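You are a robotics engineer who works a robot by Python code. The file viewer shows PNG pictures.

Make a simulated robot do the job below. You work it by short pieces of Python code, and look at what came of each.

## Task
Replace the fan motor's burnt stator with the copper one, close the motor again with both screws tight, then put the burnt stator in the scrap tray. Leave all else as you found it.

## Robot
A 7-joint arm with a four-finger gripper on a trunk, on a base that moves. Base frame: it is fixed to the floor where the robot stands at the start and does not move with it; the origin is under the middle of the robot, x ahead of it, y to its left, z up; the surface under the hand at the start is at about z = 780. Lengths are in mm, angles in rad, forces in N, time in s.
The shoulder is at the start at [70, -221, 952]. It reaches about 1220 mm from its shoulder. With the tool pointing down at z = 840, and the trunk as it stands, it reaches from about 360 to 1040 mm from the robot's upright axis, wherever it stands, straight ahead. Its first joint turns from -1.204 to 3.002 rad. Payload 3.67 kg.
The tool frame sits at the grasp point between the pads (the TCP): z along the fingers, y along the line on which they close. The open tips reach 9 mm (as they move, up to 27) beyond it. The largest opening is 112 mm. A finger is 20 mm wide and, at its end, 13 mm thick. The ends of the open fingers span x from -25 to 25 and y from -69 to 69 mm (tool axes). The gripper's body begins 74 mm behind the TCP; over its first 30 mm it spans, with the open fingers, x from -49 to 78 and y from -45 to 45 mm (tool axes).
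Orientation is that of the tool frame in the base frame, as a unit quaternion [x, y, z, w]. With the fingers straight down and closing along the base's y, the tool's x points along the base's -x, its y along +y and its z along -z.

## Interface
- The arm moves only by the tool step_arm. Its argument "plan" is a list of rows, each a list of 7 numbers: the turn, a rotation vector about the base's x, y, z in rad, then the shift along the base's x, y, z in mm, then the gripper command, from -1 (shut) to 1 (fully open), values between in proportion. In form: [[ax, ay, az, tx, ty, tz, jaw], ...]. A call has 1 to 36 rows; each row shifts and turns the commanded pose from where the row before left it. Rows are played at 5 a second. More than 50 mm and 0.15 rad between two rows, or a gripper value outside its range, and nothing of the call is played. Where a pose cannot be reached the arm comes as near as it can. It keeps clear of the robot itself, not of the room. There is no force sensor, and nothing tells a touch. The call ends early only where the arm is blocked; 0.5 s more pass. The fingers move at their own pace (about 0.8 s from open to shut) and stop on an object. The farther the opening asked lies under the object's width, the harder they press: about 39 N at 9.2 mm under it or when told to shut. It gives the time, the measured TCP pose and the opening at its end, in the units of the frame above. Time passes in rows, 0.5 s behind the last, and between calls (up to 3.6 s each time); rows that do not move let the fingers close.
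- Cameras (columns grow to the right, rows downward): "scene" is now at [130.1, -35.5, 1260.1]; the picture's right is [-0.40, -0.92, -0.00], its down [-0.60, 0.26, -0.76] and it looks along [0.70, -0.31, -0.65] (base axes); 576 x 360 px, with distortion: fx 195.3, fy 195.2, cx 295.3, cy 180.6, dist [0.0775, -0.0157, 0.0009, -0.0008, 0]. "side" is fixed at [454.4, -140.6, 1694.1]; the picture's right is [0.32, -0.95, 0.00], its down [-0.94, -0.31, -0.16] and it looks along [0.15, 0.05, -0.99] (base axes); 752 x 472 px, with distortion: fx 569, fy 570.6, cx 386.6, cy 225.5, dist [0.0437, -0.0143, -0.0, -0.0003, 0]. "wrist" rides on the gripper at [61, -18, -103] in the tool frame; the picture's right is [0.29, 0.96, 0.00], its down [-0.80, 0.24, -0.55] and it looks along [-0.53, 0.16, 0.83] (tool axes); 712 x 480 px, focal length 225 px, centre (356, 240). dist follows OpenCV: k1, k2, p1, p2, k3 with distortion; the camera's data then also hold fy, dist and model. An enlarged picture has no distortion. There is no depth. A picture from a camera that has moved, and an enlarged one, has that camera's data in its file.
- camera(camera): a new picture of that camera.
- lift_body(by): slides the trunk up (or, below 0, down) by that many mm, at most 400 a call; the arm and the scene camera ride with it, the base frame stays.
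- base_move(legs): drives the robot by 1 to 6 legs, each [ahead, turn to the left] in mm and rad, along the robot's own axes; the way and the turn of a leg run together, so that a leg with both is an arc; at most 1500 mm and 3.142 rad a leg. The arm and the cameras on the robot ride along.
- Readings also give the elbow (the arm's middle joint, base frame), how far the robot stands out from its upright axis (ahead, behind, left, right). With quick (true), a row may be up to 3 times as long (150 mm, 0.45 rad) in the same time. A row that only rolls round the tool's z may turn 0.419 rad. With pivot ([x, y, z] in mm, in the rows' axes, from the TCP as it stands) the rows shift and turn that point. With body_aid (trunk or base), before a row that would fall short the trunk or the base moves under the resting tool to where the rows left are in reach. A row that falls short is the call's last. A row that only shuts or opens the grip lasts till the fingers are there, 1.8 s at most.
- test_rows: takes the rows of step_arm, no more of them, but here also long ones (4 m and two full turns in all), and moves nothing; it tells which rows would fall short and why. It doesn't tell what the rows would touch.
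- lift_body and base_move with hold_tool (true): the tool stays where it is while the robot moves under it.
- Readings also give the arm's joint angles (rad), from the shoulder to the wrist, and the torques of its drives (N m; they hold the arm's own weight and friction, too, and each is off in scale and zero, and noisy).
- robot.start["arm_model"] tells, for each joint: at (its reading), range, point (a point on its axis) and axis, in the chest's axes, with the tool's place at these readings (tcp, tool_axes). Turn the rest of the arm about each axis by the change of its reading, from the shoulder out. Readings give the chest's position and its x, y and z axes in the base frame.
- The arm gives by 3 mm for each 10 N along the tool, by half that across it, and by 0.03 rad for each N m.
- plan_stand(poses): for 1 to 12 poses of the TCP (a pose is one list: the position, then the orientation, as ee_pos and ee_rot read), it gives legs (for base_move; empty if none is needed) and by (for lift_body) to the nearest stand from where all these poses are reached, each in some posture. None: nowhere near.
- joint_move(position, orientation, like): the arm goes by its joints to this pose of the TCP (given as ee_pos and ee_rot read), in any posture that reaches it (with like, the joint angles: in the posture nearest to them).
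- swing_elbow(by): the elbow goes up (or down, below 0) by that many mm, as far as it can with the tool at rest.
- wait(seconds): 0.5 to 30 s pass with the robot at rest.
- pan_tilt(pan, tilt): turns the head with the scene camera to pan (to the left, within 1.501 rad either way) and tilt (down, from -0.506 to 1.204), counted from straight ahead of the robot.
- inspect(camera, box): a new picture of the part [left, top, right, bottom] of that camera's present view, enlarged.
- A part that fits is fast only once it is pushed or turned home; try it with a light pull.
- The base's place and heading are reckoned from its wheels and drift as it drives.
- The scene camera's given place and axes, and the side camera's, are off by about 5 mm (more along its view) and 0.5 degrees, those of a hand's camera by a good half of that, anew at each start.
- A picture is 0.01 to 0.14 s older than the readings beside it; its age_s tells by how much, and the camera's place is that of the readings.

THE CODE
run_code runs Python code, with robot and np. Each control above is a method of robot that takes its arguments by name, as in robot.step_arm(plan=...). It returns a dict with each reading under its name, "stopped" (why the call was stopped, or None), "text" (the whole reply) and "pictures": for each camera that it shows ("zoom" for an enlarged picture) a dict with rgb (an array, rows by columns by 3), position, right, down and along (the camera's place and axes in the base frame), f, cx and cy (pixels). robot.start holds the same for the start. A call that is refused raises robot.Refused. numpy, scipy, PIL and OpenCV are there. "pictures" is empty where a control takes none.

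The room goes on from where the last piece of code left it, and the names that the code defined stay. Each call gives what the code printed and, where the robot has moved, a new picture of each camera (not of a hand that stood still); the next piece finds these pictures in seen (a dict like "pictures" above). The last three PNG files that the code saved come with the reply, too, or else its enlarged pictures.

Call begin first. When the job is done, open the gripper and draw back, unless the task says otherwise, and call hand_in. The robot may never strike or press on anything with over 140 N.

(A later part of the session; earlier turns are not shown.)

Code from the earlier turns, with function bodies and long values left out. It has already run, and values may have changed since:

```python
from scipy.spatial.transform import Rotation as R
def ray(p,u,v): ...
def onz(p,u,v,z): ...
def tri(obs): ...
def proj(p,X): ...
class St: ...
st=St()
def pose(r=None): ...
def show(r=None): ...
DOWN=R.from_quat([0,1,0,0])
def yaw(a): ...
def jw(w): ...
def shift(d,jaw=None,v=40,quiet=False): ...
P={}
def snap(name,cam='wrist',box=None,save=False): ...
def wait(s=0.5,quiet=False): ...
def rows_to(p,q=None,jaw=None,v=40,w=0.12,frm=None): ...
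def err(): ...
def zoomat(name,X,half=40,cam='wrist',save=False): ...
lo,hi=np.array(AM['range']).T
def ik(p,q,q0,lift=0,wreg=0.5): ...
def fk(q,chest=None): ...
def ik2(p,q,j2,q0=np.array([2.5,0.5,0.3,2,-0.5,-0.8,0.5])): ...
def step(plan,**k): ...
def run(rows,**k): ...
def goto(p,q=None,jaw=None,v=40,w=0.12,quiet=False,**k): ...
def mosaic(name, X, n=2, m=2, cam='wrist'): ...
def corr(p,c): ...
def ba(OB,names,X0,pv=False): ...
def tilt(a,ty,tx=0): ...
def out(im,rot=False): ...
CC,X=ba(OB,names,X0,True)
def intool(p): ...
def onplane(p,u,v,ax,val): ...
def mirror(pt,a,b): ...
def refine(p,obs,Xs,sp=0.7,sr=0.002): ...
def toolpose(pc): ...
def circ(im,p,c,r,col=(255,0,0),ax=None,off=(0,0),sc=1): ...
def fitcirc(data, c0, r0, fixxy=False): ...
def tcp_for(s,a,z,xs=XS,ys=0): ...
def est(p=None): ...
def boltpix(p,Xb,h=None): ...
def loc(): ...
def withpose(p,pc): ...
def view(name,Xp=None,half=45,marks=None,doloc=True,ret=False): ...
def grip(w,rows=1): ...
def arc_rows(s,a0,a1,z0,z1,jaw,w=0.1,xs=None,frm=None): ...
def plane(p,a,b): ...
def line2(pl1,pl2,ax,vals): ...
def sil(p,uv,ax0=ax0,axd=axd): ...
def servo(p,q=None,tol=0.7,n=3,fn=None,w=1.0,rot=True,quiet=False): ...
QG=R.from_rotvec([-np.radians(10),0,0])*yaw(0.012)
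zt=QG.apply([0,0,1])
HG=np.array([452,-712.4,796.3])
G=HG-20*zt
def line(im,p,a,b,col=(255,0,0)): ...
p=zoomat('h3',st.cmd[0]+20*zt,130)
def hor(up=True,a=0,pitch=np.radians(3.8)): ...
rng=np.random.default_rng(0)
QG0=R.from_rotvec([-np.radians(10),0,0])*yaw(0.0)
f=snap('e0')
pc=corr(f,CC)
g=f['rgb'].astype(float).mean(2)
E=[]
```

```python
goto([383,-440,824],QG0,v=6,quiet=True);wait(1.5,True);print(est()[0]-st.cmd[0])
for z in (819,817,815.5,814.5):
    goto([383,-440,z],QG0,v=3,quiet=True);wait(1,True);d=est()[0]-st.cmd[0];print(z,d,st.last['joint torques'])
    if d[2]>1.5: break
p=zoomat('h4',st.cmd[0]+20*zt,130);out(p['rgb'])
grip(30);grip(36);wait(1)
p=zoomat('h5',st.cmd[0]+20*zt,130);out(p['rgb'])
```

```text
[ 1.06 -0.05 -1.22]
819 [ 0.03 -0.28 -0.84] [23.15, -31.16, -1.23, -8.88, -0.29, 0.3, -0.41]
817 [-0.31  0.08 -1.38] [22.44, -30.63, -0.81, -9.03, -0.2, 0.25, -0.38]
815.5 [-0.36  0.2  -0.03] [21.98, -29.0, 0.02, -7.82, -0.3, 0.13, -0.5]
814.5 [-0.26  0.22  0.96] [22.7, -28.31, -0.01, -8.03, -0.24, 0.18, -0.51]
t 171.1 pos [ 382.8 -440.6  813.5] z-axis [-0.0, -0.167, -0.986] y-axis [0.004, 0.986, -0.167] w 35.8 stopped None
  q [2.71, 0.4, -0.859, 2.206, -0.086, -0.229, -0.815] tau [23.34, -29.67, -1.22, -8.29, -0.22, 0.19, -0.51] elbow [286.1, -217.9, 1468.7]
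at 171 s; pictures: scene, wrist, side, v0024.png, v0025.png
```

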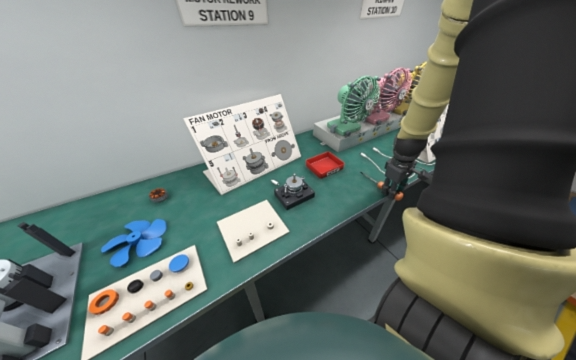

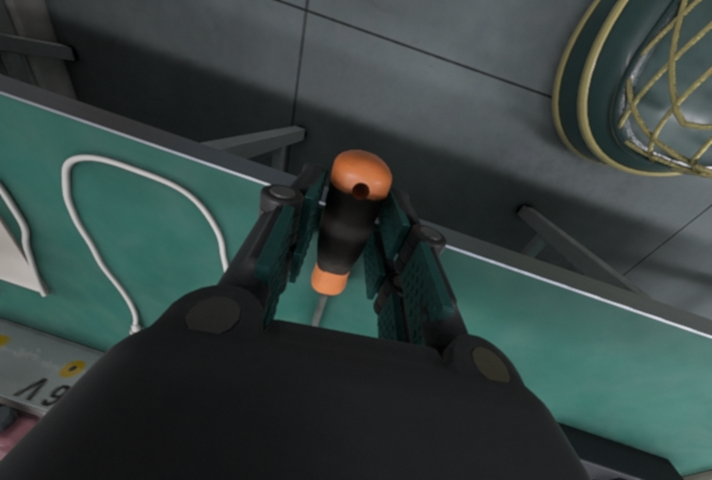

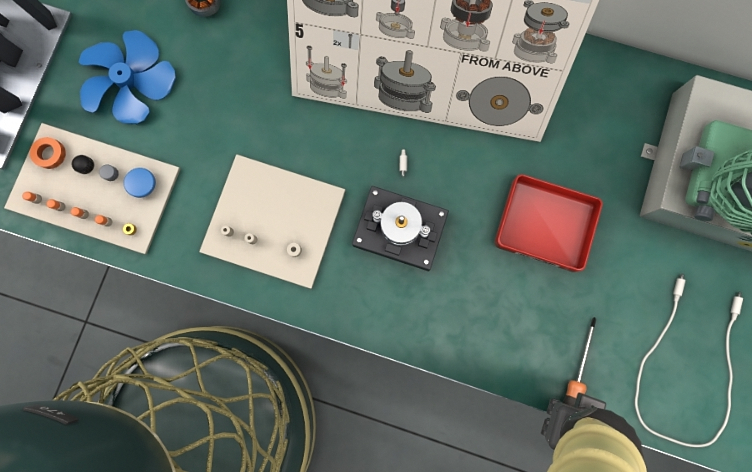

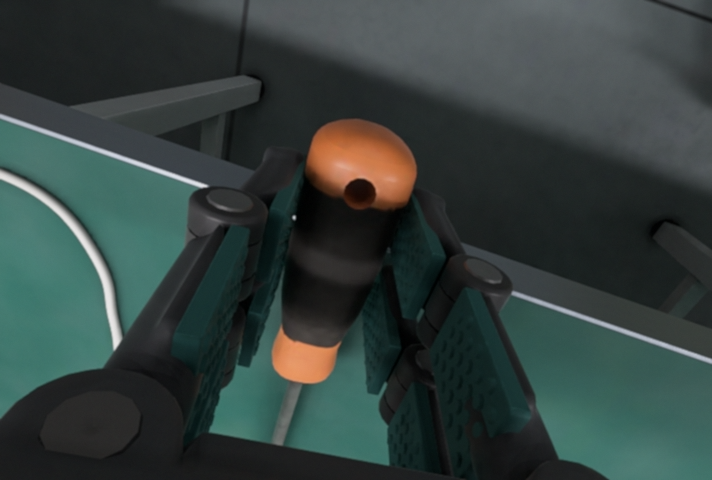

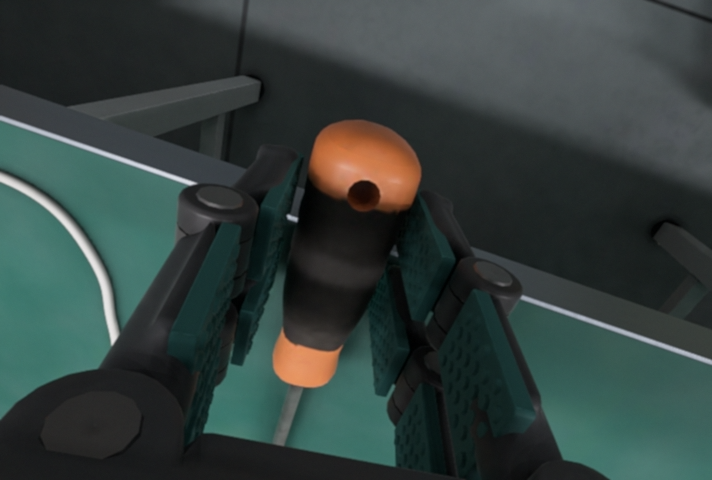

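```python
goto(st.cmd[0]+[0,0,1.5],quiet=True);grip(46);wait(1.5,True)
p=zoomat('h6',st.cmd[0]+20*zt,130);out(p['rgb'])
goto(st.cmd[0]-40*zt,v=8,quiet=True)
goto([450,-440,890],yaw(0),jaw=jw(80),v=15,w=0.04);wait(2,True)
mosaic('e1',[400,-444,795],2,3);out(P['e1']['rgb']);zoomat('e1t',[547,-444,785],40);out(P['e1t']['rgb'])
```

```text
t 177.0 pos [ 450.7 -442.   891. ] z-axis [-0.002, 0.004, -1.0] y-axis [0.004, 1.0, 0.004] w 80.1 stopped None
  q [2.812, 0.403, -0.796, 2.025, -0.049, -0.607, -0.812] tau [23.8, -32.49, 0.02, -11.66, -0.24, 0.09, -0.29] elbow [244.7, -220.5, 1485.5]
at 179 s; pictures: scene, wrist, side, v0026.png, v0027.png, v0028.png
```

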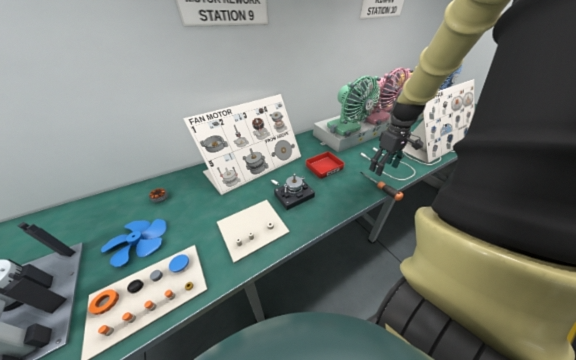

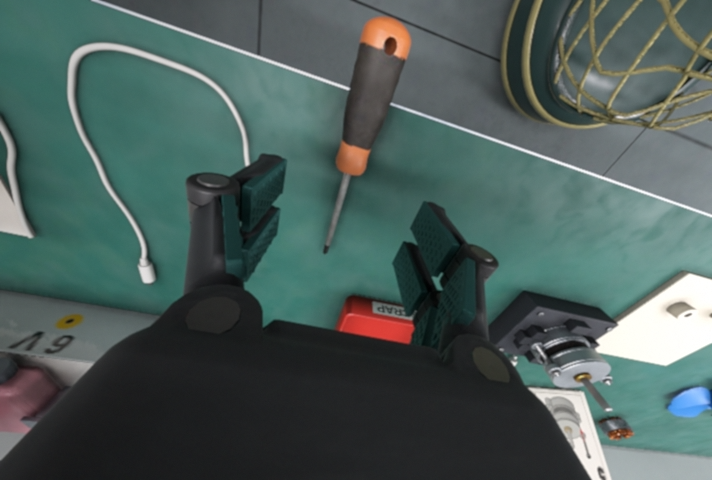

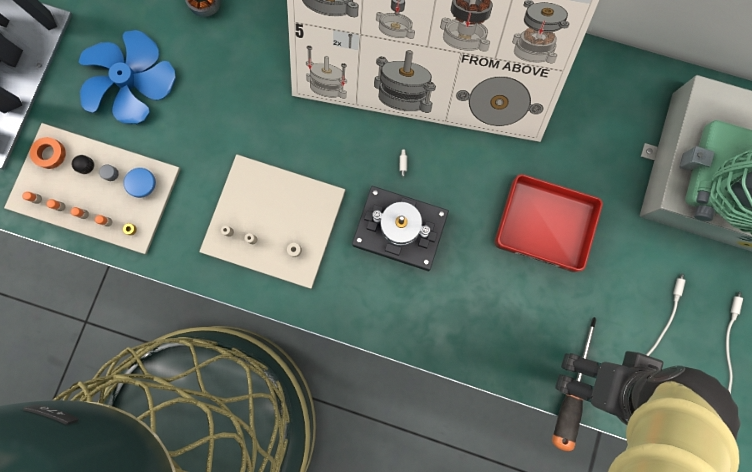

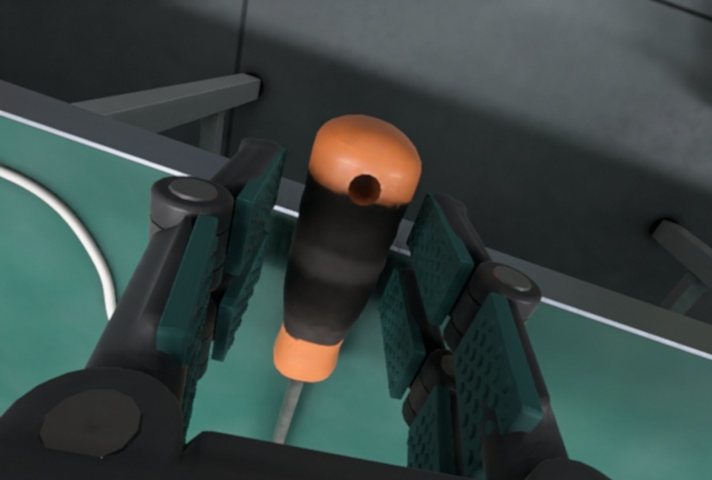

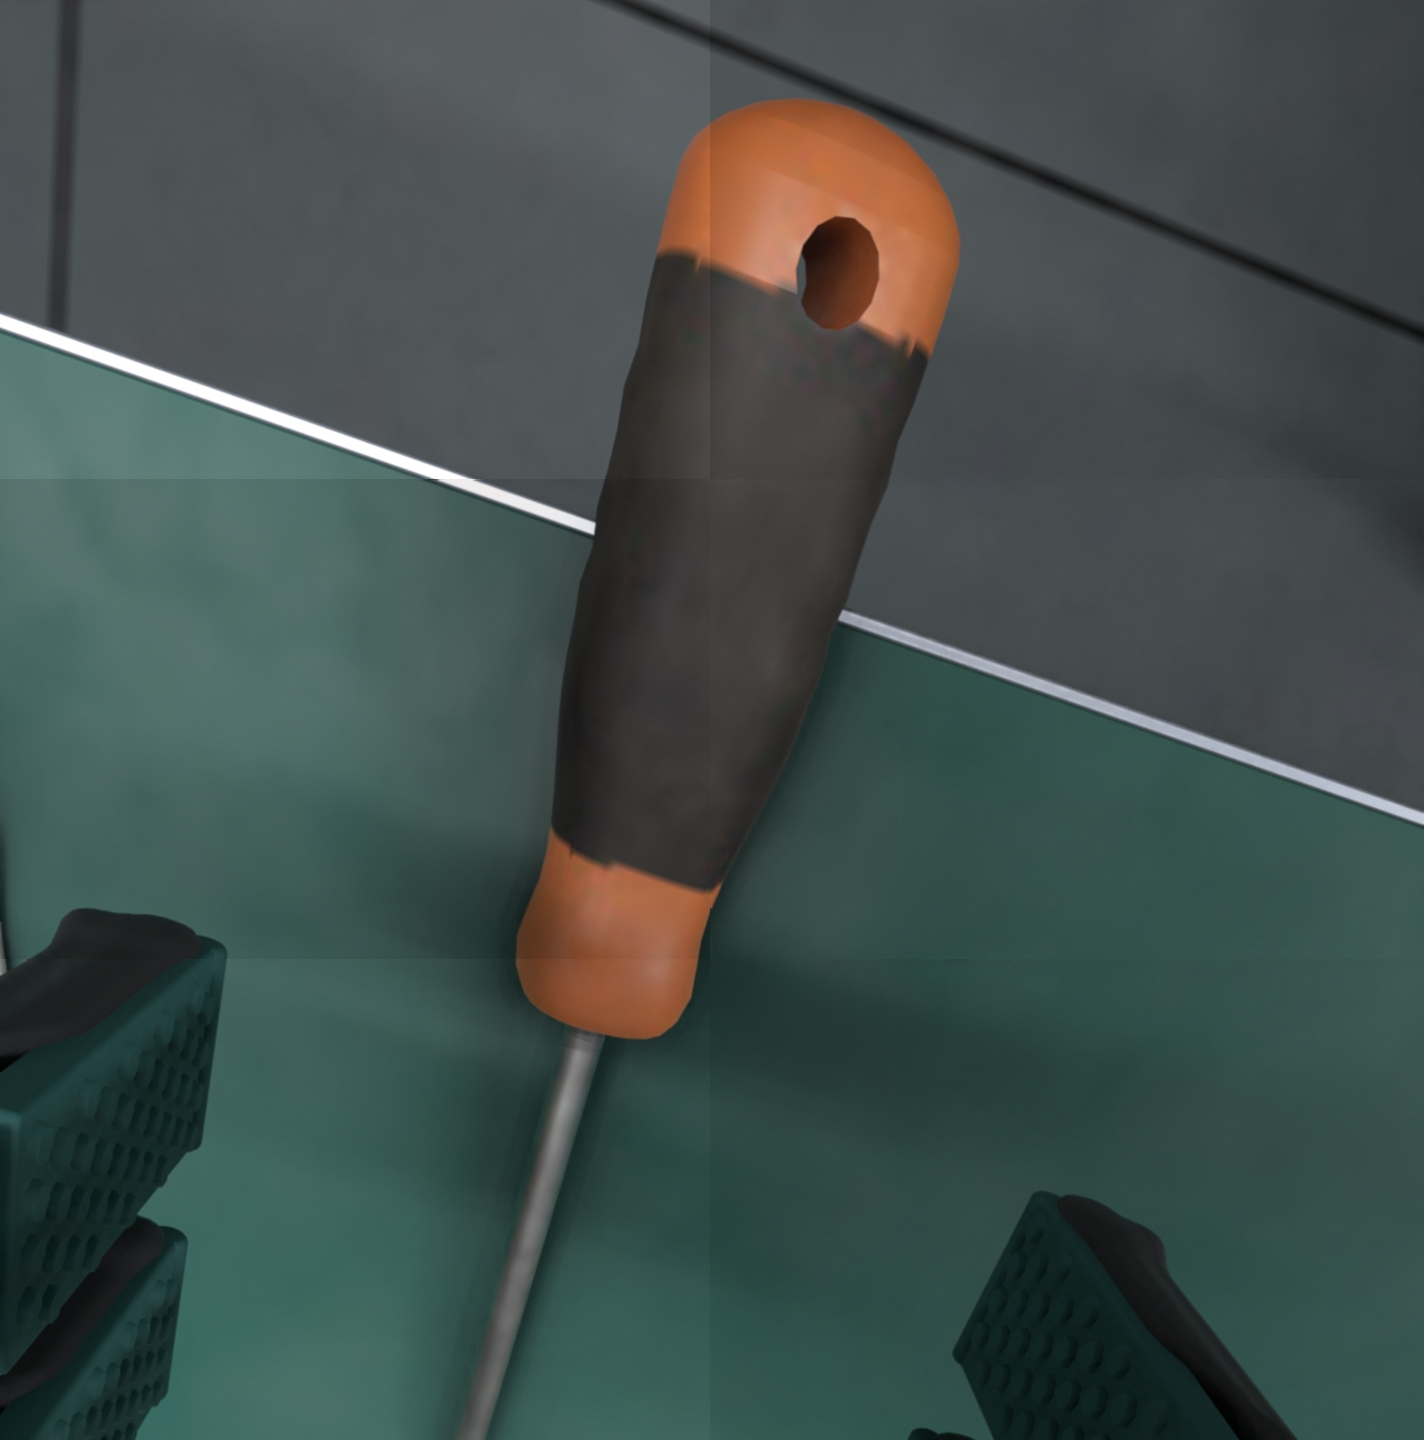

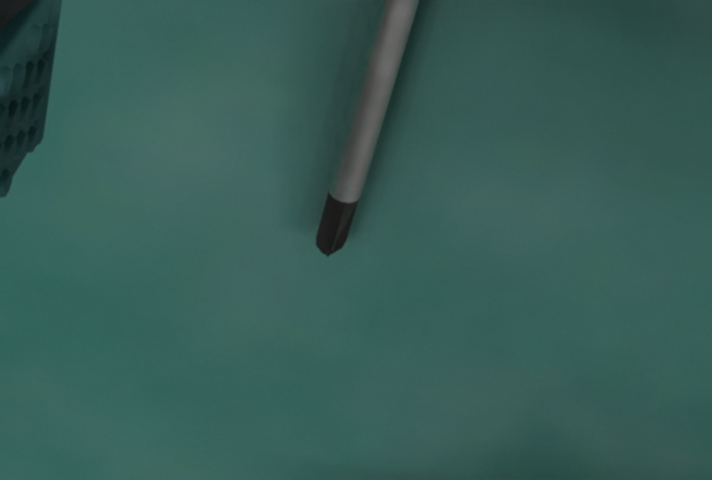

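```python
B1=corr(P['e1'],CC);BT=corr(P['e1t'],CC)
print('tip',onz(BT,328,256,784.5),'end',onz(B1,822,101,798.5))
for z,a,b in [(797.5,(657,256),(928,357)),(795.5,(581,580),(828,655)),(793.3,(552,828),(718,886))]:
    pa,pb=onz(B1,*a,z),onz(B1,*b,z);print((pa+pb)/2,np.linalg.norm(pa-pb))
print('shaft',onz(B1,585,1033,792),'edge',onz(B1,595,522,781),onz(B1,843,610,781))
r=robot.lift_body(by=130);st.last=r;st.cmd=(st.cmd[0]+[0,0,130],st.cmd[1]);wait(1);err()
def seq(wps,jaw=None,v=40,w=0.12):
    rows=[];frm=st.cmd
    for p,q in wps:
        rows+=rows_to(p,q,jaw,v,w,frm);frm=(np.array(p,float),q)
    return rows
def test(wps):
    rows=seq(wps,v=200,w=0.5);print(len(rows),robot.test_rows(plan=[[float(x) for x in r] for r in rows])['text'])
W1=[([450,-440,960],yaw(-1.57)),([450,-440,960],yaw(-3.14)),([400,-444,920],hor(True,0,0.8)),([330,-444,870],hor(True,0,0.1)),([300,-444,803],hor()),([357,-444,798],hor())]
test(W1)
for p,q in W1:
    x,e=ik2(np.array(p),q,0.9,np.array([2.6,0.9,-1.1,2.1,1.0,-1.0,0.5]));print(p,x,round(e,1))
```

```text
tip [ 548.07 -442.83  784.5 ] end [ 341.81 -445.93  798.5 ]
[ 358.47 -442.69  797.5 ] 32.812455053658134
[ 390.3  -442.64  795.5 ] 32.95132545855727
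[ 420.75 -442.86  793.3 ] 24.72912172667897
shaft [ 447.26 -442.99  792.  ] edge [ 384.5  -459.37  781.  ] [ 384.33 -424.08  781.  ]
t 182.1 pos [ 450.9 -440.8 1020.5] z-axis [-0.002, 0.004, -1.0] y-axis [0.002, 1.0, 0.004] w 80.1 stopped None
  q [2.806, 0.398, -0.798, 2.025, -0.033, -0.606, -0.824] tau [23.44, -32.75, 0.45, -11.78, -0.13, -0.02, -0.48] elbow [244.4, -218.2, 1615.2]
  err pos [ 0.9 -0.8  0.5] rot(mrad) [ 4.  2. -2.]
14 every row is in reach
[450, -440, 960] [ 2.96  0.68 -0.69  2.03 -0.69 -0.61  1.31] 1.9
[450, -440, 960] [ 2.96  0.69 -0.69  2.03 -0.69 -0.61  2.88] 1.9
[400, -444, 920] [ 2.96  0.72 -1.12  2.26  1.78 -0.61  0.18] 1.2
[330, -444, 870] [ 2.11  0.9  -0.94  2.16  1.95 -2.   -0.02] 0.0
[300, -444, 803] [ 1.97  1.06 -0.79  2.06  1.9  -2.   -0.11] 1.4
[357, -444, 798] [ 1.89  0.95 -0.69  2.04  2.03 -2.   -0.04] 0.5
at 182 s; pictures: scene, wrist, side
```

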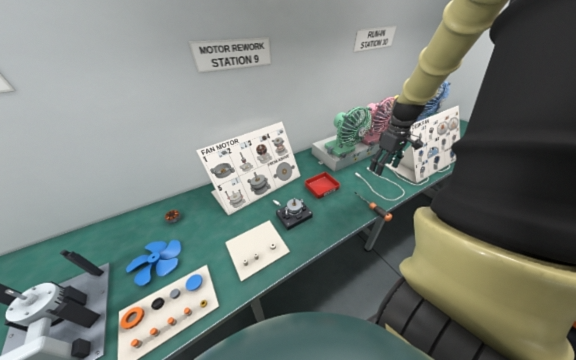

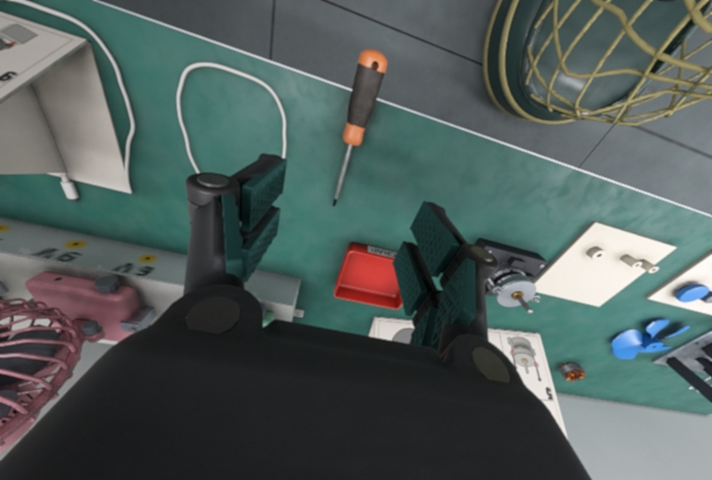

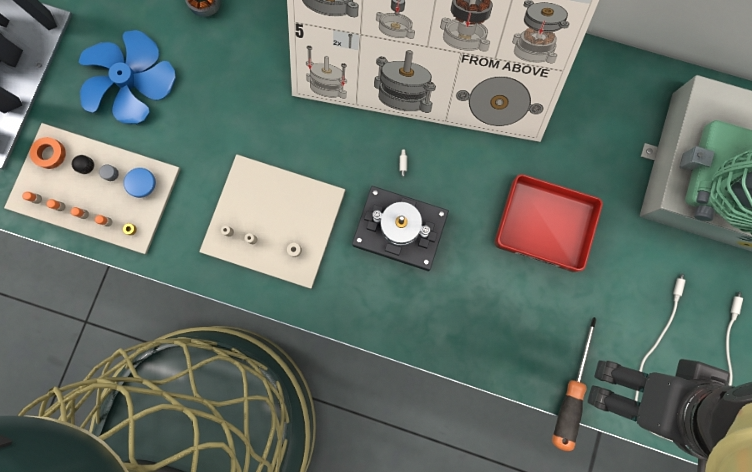

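```python
for p,q in W1[:4]:
    goto(p,q,jaw=jw(50),v=20,w=0.1)
wait(1.5);err()
```

```text
t 185.9 pos [ 450.  -441.3  959.4] z-axis [-0.001, 0.004, -1.0] y-axis [1.0, 0.0, -0.001] w 50.0 stopped None
  q [2.499, 0.271, -0.892, 2.032, 0.635, -0.597, 0.162] tau [30.03, -24.74, -4.62, -9.46, -0.16, -0.03, -0.36] elbow [381.5, -154.7, 1563.5]
t 189.5 pos [ 450.5 -441.5  957.3] z-axis [-0.002, 0.002, -1.0] y-axis [-0.002, -1.0, -0.002] w 50.0 stopped None
  q [2.238, 0.098, -1.065, 2.033, 1.073, -0.848, 1.398] tau [35.74, -16.72, -8.71, -7.47, -0.16, 0.07, -0.34] elbow [481.4, -68.9, 1487.5]
t 191.7 pos [ 399.9 -445.2  921.2] z-axis [0.695, -0.003, -0.719] y-axis [-0.003, -1.0, 0.001] w 50.0 stopped None
  q [2.637, 0.581, -1.087, 2.257, 1.817, -0.913, 0.291] tau [20.07, -35.76, -1.91, -6.07, 0.09, -0.99, -0.31] elbow [286.1, -304.8, 1538.4]
t 194.4 pos [ 330.2 -442.9  873. ] z-axis [0.995, -0.001, -0.1] y-axis [-0.001, -1.0, 0.001] w 50.0 stopped None
  q [2.641, 1.061, -1.187, 2.178, 1.763, -1.656, -0.127] tau [10.52, -43.37, -1.52, -0.13, -0.52, -1.53, -0.39] elbow [189.2, -460.8, 1370.3]
t 195.9 pos [ 331.5 -443.9  870.9] z-axis [0.995, -0.001, -0.102] y-axis [-0.001, -1.0, -0.001] w 50.0 stopped None
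  q [2.641, 1.065, -1.185, 2.169, 1.761, -1.655, -0.12] tau [10.15, -43.48, -0.78, 0.81, -0.41, -1.61, -0.35] elbow [192.9, -464.9, 1369.7]
  err pos [1.5 0.1 0.9] rot(mrad) [ 1.34  1.89 -1.48]
at 196 s; pictures: scene, wrist, side
```

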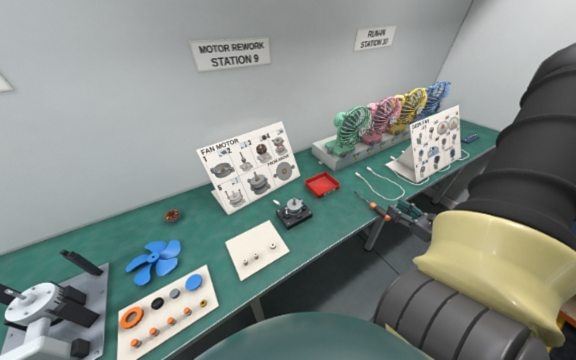

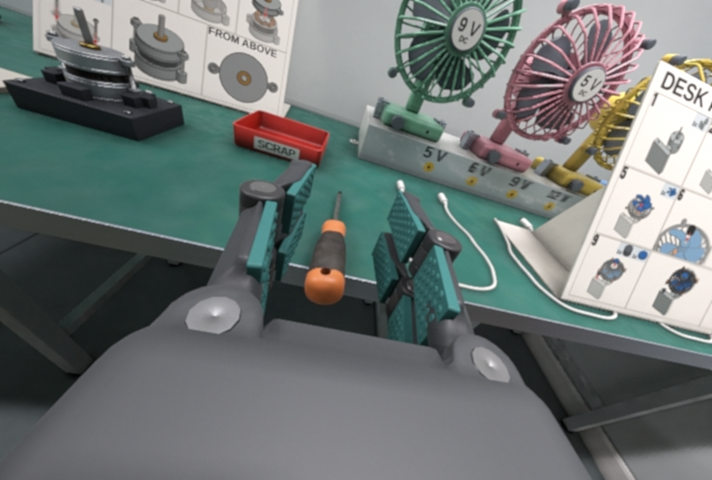

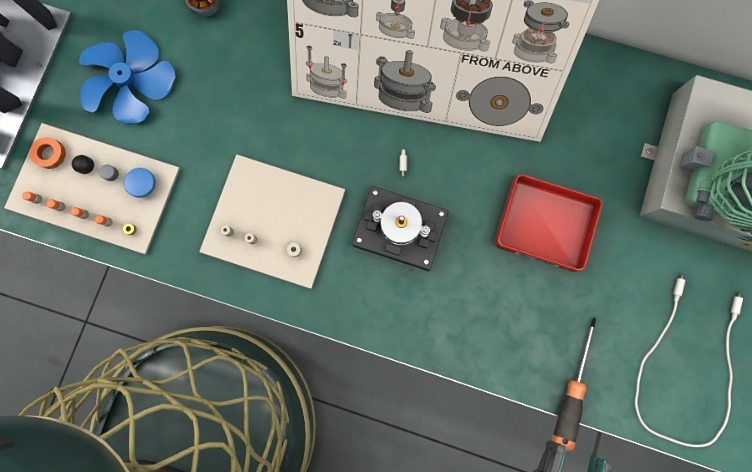

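```python
goto([300,-443,850],hor(),v=12,quiet=True)
goto([300,-443,803],hor(),v=12);wait(2,True);err()
mosaic('e2',[400,-443,795],1,2);out(P['e2']['rgb'])
B2=corr(P['e2'],CC)
print(proj(B2,[548.07,-442.83,784.5]),proj(B2,[447.3,-443,792]))
```

```text
t 199.1 pos [ 300.9 -445.5  804. ] z-axis [0.998, -0.004, -0.068] y-axis [-0.004, -1.0, -0.001] w 50.0 stopped None
  q [2.615, 1.232, -1.168, 2.08, 1.7, -1.676, -0.199] tau [7.65, -45.1, -1.19, 1.21, -0.43, -1.64, -0.4] elbow [159.1, -493.0, 1294.7]
  err pos [ 1.4 -2.6  1.1] rot(mrad) [ 0.    1.54 -0.  ]
[335.92 301.24] [327.43 411.13]
at 201 s; pictures: scene, wrist, side, v0029.png
```

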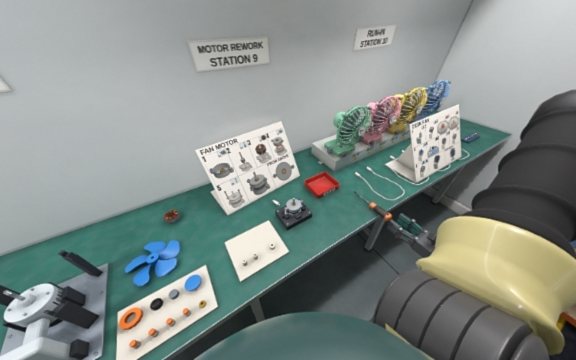

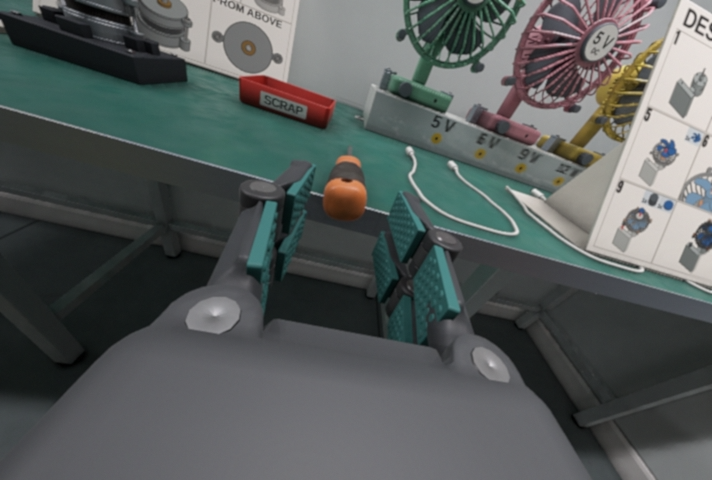

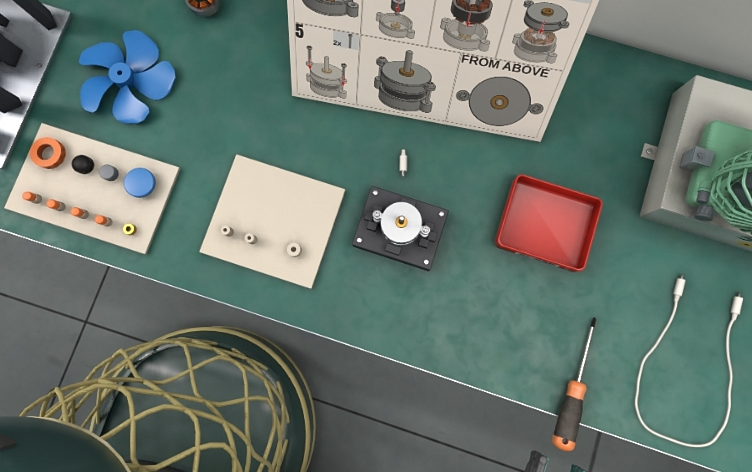

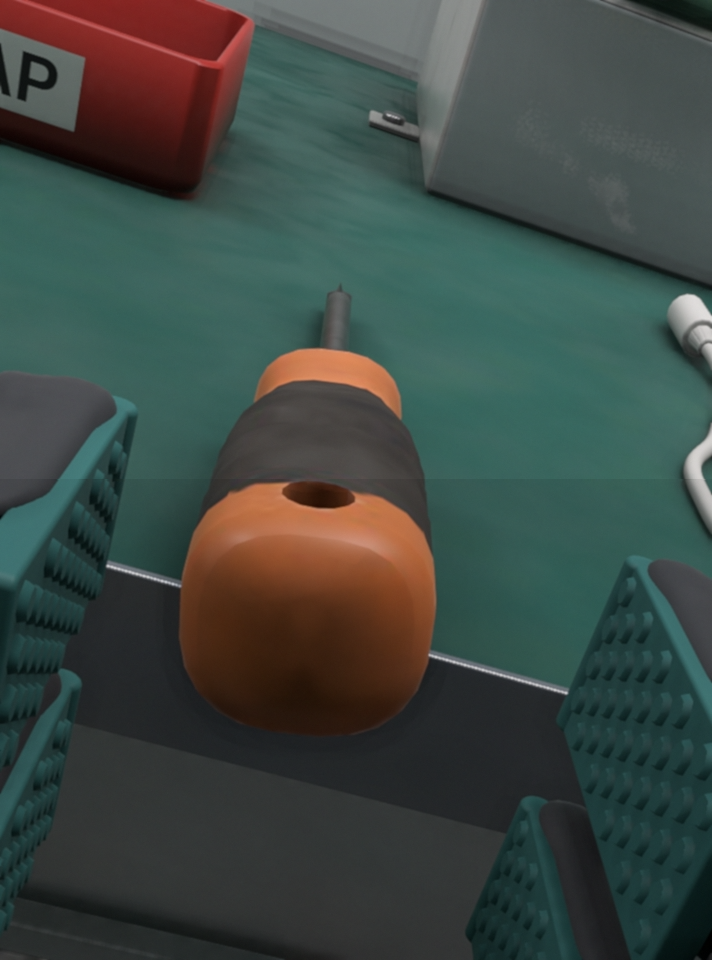

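```python
print('hole',tri([(B1,838,273),(B2,318,495)]))
print('end centre',onplane(B2,308,640,0,342.5),onplane(B2,308,640,0,344))
for uv in [(310,535),(305,735),(181,620),(436,610)]: print(uv,onplane(B2,*uv,0,348))
print('tip blade',onplane(B2,341,285,0,545),'shaft top',onplane(B2,339,291,0,535))
print('collar top',onplane(B2,330,349,0,440))
print('edge',onplane(B2,140,572,0,384.5),onplane(B2,500,674,0,384.5))
for uv in [(215,500),(260,484),(360,494),(410,520),(230,548),(270,536),(340,537),(390,552)]: print(uv,onplane(B2,*uv,0,358.5 if uv[1]<525 else 348))
```

```text
hole (array([ 356.72, -440.1 ,  812.87]), [0.17, 0.17])
end centre [ 342.5  -442.71  801.06] [ 344.   -442.85  800.26]
(310, 535) [ 348.   -439.8   811.47]
(305, 735) [ 348.   -446.48  784.71]
(181, 620) [ 348.   -427.69  796.1 ]
(436, 610) [ 348.   -456.92  806.71]
tip blade [ 545.   -442.85  789.34] shaft top [ 535.   -442.41  790.42]
collar top [ 440.   -440.07  805.14]
edge [ 384.5  -419.58  782.05] [ 384.5  -476.68  781.88]
(215, 500) [ 358.5  -428.09  807.74]
(260, 484) [ 358.5  -432.89  811.39]
(360, 494) [ 358.5  -444.93  813.82]
(410, 520) [ 358.5  -451.83  812.45]
(230, 548) [ 348.   -431.24  807.08]
(270, 536) [ 348.   -435.36  809.95]
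(340, 537) [ 348.   -443.21  812.28]
(390, 552) [ 348.   -449.35  812.23]
at 201 s; pictures: none, as the robot has not moved
```

```python
QH=hor()*R.from_rotvec([0,0,-np.radians(11)]);zh=QH.apply([0,0,1]);print(QH.as_matrix().T)
GH=np.array([355.5,-442.8,799.4])
def nudge(target,gain=0.7,w=1.5,fn=None,q=None):
    wait(w,True);e,qq=(fn or est)()[:2];d=np.array(target)-e
    dr=np.zeros(3) if q is None else (q*qq.inv()).as_rotvec()
    print('  err',-d,-1000*dr);assert np.linalg.norm(d)<12
    if gain: run([list(dr*gain)+list(d*gain)+[st.jaw]])
    return -d
goto(GH-50*zh,QH,jaw=jw(48),v=5,w=0.05);nudge(GH-50*zh,q=QH);nudge(GH-50*zh,0,q=QH)
goto(st.cmd[0]+30*zh,v=5,quiet=True);nudge(GH-20*zh,0.6,q=QH)
goto(st.cmd[0]+15*zh,v=4,quiet=True);nudge(GH-5*zh,0,q=QH)
p=zoomat('h7',GH,90);out(p['rgb'])
s=zoomat('_s',GH,40,'side');out(s['rgb'])
```

```text
[[ 0.07  0.19  0.98]
 [ 0.01 -0.98  0.19]
 [ 1.   -0.   -0.07]]
t 202.8 pos [ 305.9 -447.   802.1] z-axis [0.998, 0.003, -0.064] y-axis [0.014, -0.983, 0.186] w 48.5 stopped None
  q [2.609, 1.239, -1.15, 2.059, 1.702, -1.663, -0.368] tau [7.33, -43.54, -0.46, 0.39, -0.54, -1.68, -0.37] elbow [155.4, -496.3, 1292.4]
  err [ 0.31 -2.8   0.51] [-0.2   3.07  1.54]
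  err [ 0.07 -1.01 -0.45] [0.21 3.58 1.22]
  err [ 0.42 -0.13 -1.41] [-0.4   3.28  1.88]
  err [ 0.92  0.33 -0.5 ] [ 5.71 -6.3  -4.94]
at 213 s; pictures: scene, wrist, side, v0030.png, v0031.png
```

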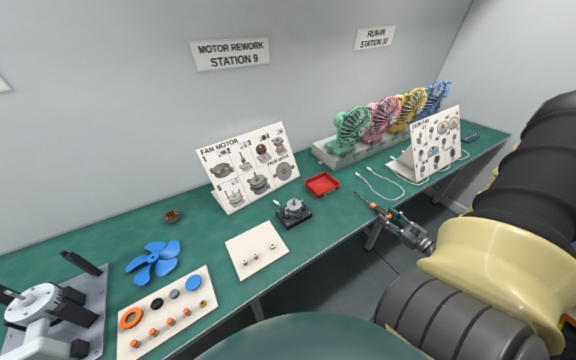

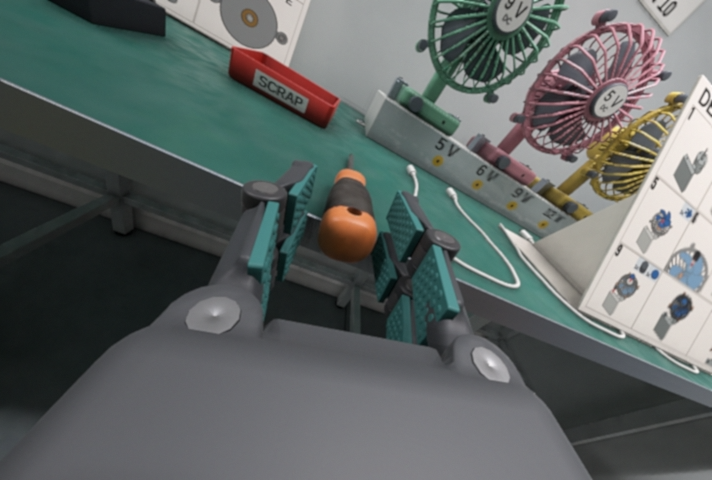

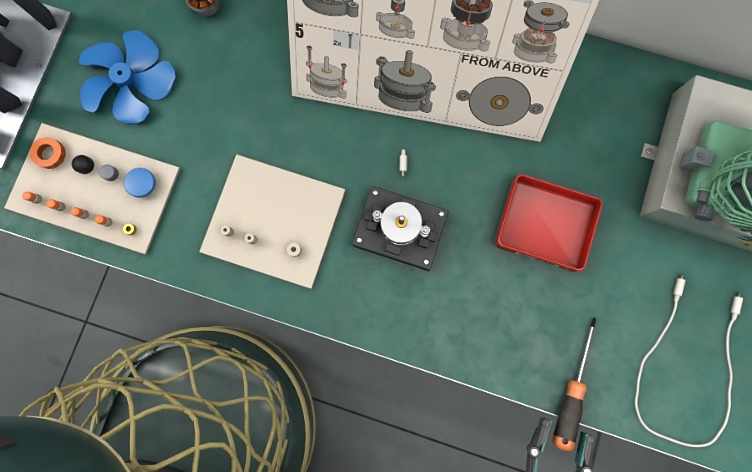

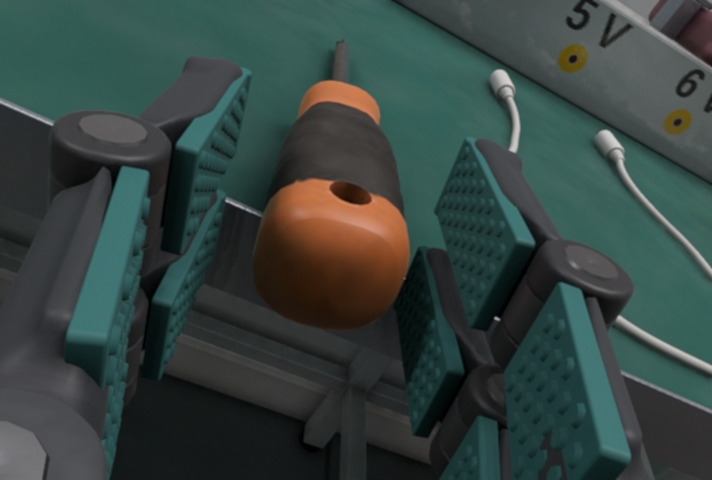

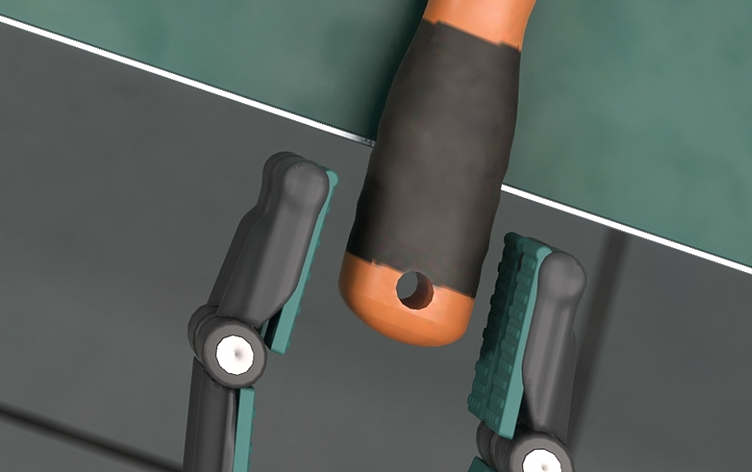

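```python
run([[-0.003,0.004,0.003]+list(5*zh)+[st.jaw]]);nudge(GH,0,q=QH)
grip(38);grip(28);grip(0);wait(.5)
s=zoomat('_s',GH,40,'side');out(s['rgb'])
st.pickcmd=st.cmd
shift([0,0,30],v=6);wait(1,True)
p=mosaic('h8',st.cmd[0]+40*zh,1,2);out(p['rgb'])
```

```text
err [ 0.39  1.38 -1.42] [-1.65 -1.04 -4.58]
t 217.8 pos [ 356.3 -442.2  798.4] z-axis [0.998, 0.007, -0.065] y-axis [0.019, -0.982, 0.187] w 32.1 stopped None
  q [2.63, 1.243, -1.061, 2.049, 1.745, -1.562, -0.377] tau [9.68, -43.39, 1.27, 1.38, -0.62, -1.01, -0.35] elbow [157.8, -494.9, 1292.0]
t 219.3 pos [ 354.5 -442.3  828.5] z-axis [0.998, 0.005, -0.067] y-axis [0.018, -0.982, 0.188] w 32.1 stopped None
  q [2.637, 1.168, -1.096, 2.101, 1.759, -1.597, -0.36] tau [11.85, -44.8, 0.11, 0.41, -0.42, -1.71, -0.34] elbow [173.6, -483.8, 1322.6]
at 220 s; pictures: scene, wrist, side, v0032.png, v0033.png
```

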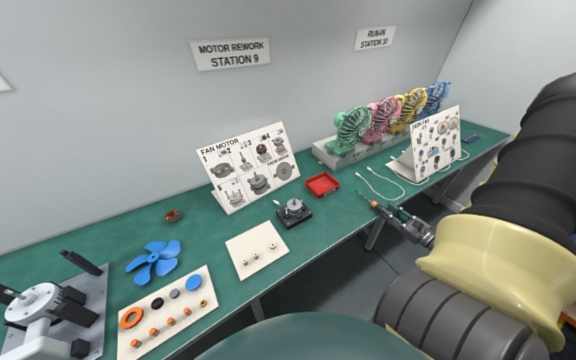

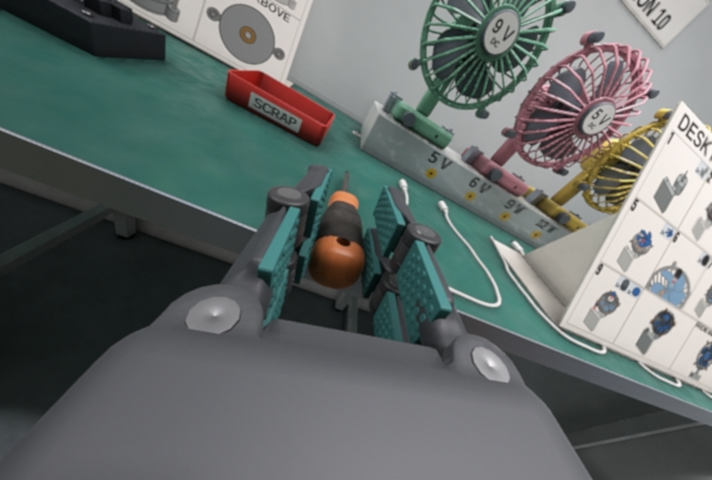

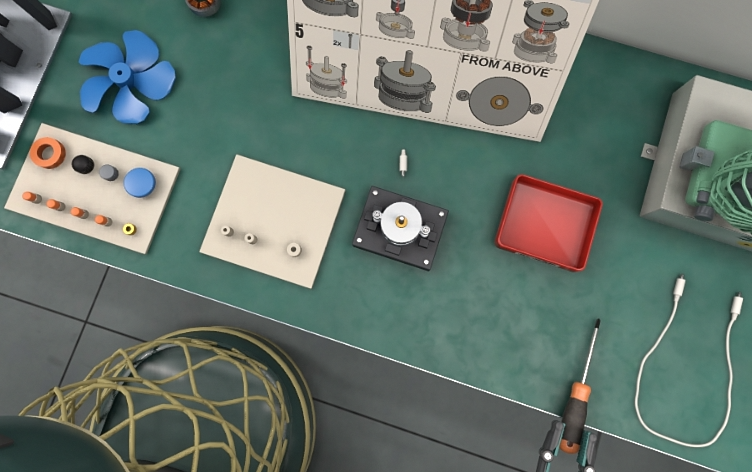

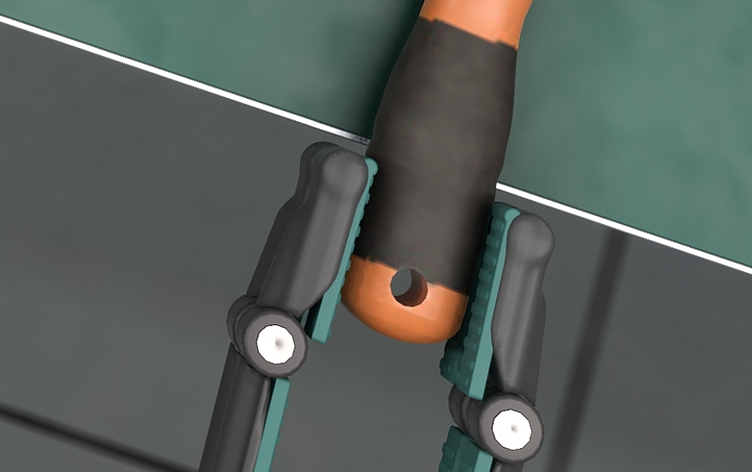

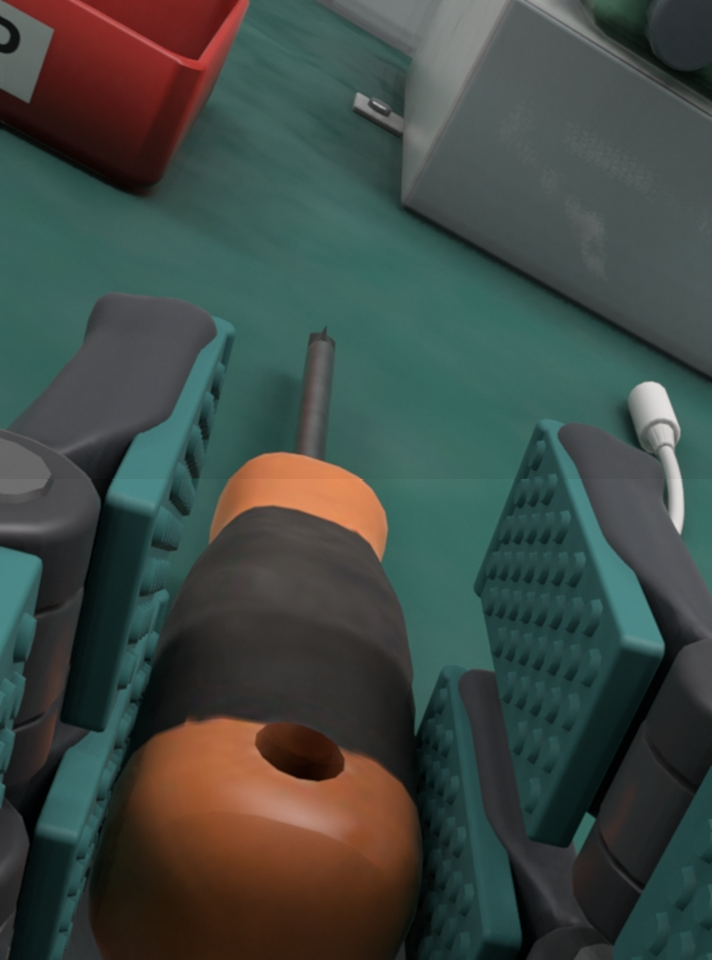

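```python
H8=intool(P['h8'])
print('tip',onplane(H8,324,328,2,190),'hole',onplane(H8,300,751,2,1.),'collar top',onplane(H8,296,454,2,80))
H7=intool(P['h7'])
print('before: tip',onplane(H7,343,39,2,195),'hole',onplane(H7,351,192,2,5.5))
print(onplane(corr(P['h8'],CC),324,328,0,543))
s=zoomat('_s',st.cmd[0]+70*zh,30,'scene');out(s['rgb'])
s=zoomat('_s',st.cmd[0]+70*zh,80,'side');out(s['rgb'])
```

```text
tip [-20.97   1.24 190.  ] hole [-5.92  0.26  1.  ] collar top [-8.02 -3.36 80.  ]
before: tip [ -0.5    0.62 195.  ] hole [12.2   1.33  5.5 ]
[ 543.   -448.27  794.52]
at 220 s; pictures: v0034.png, v0035.png
```

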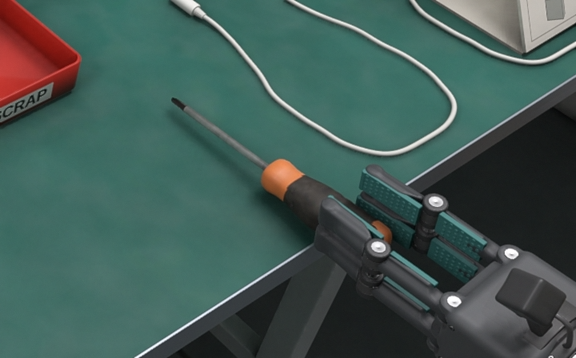

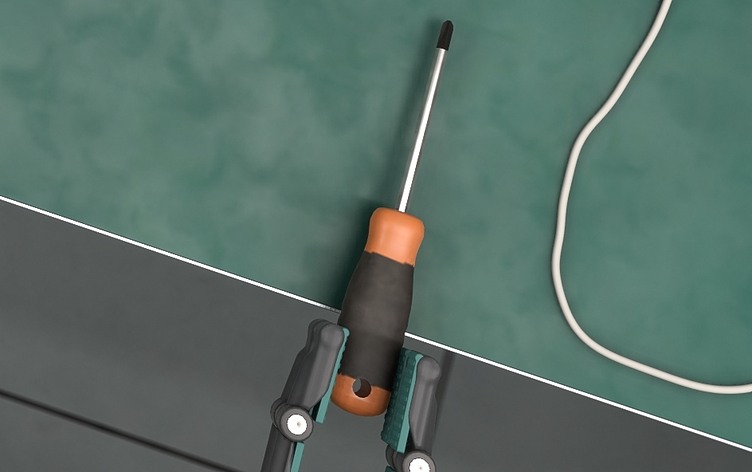

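```python
r=wait(3);
p=mosaic('h9',st.cmd[0]+0*zh,2,3);out(p['rgb'])
H9=intool(p)
```

```text
t 223.3 pos [ 355.  -444.1  828.2] z-axis [0.998, 0.005, -0.067] y-axis [0.018, -0.982, 0.188] w 32.1 stopped None
  q [2.637, 1.171, -1.094, 2.096, 1.759, -1.593, -0.354] tau [11.11, -45.82, 0.34, 1.52, -0.41, -1.89, -0.36] elbow [170.2, -484.4, 1320.8]
at 223 s; pictures: scene, wrist, side, v0036.png
```

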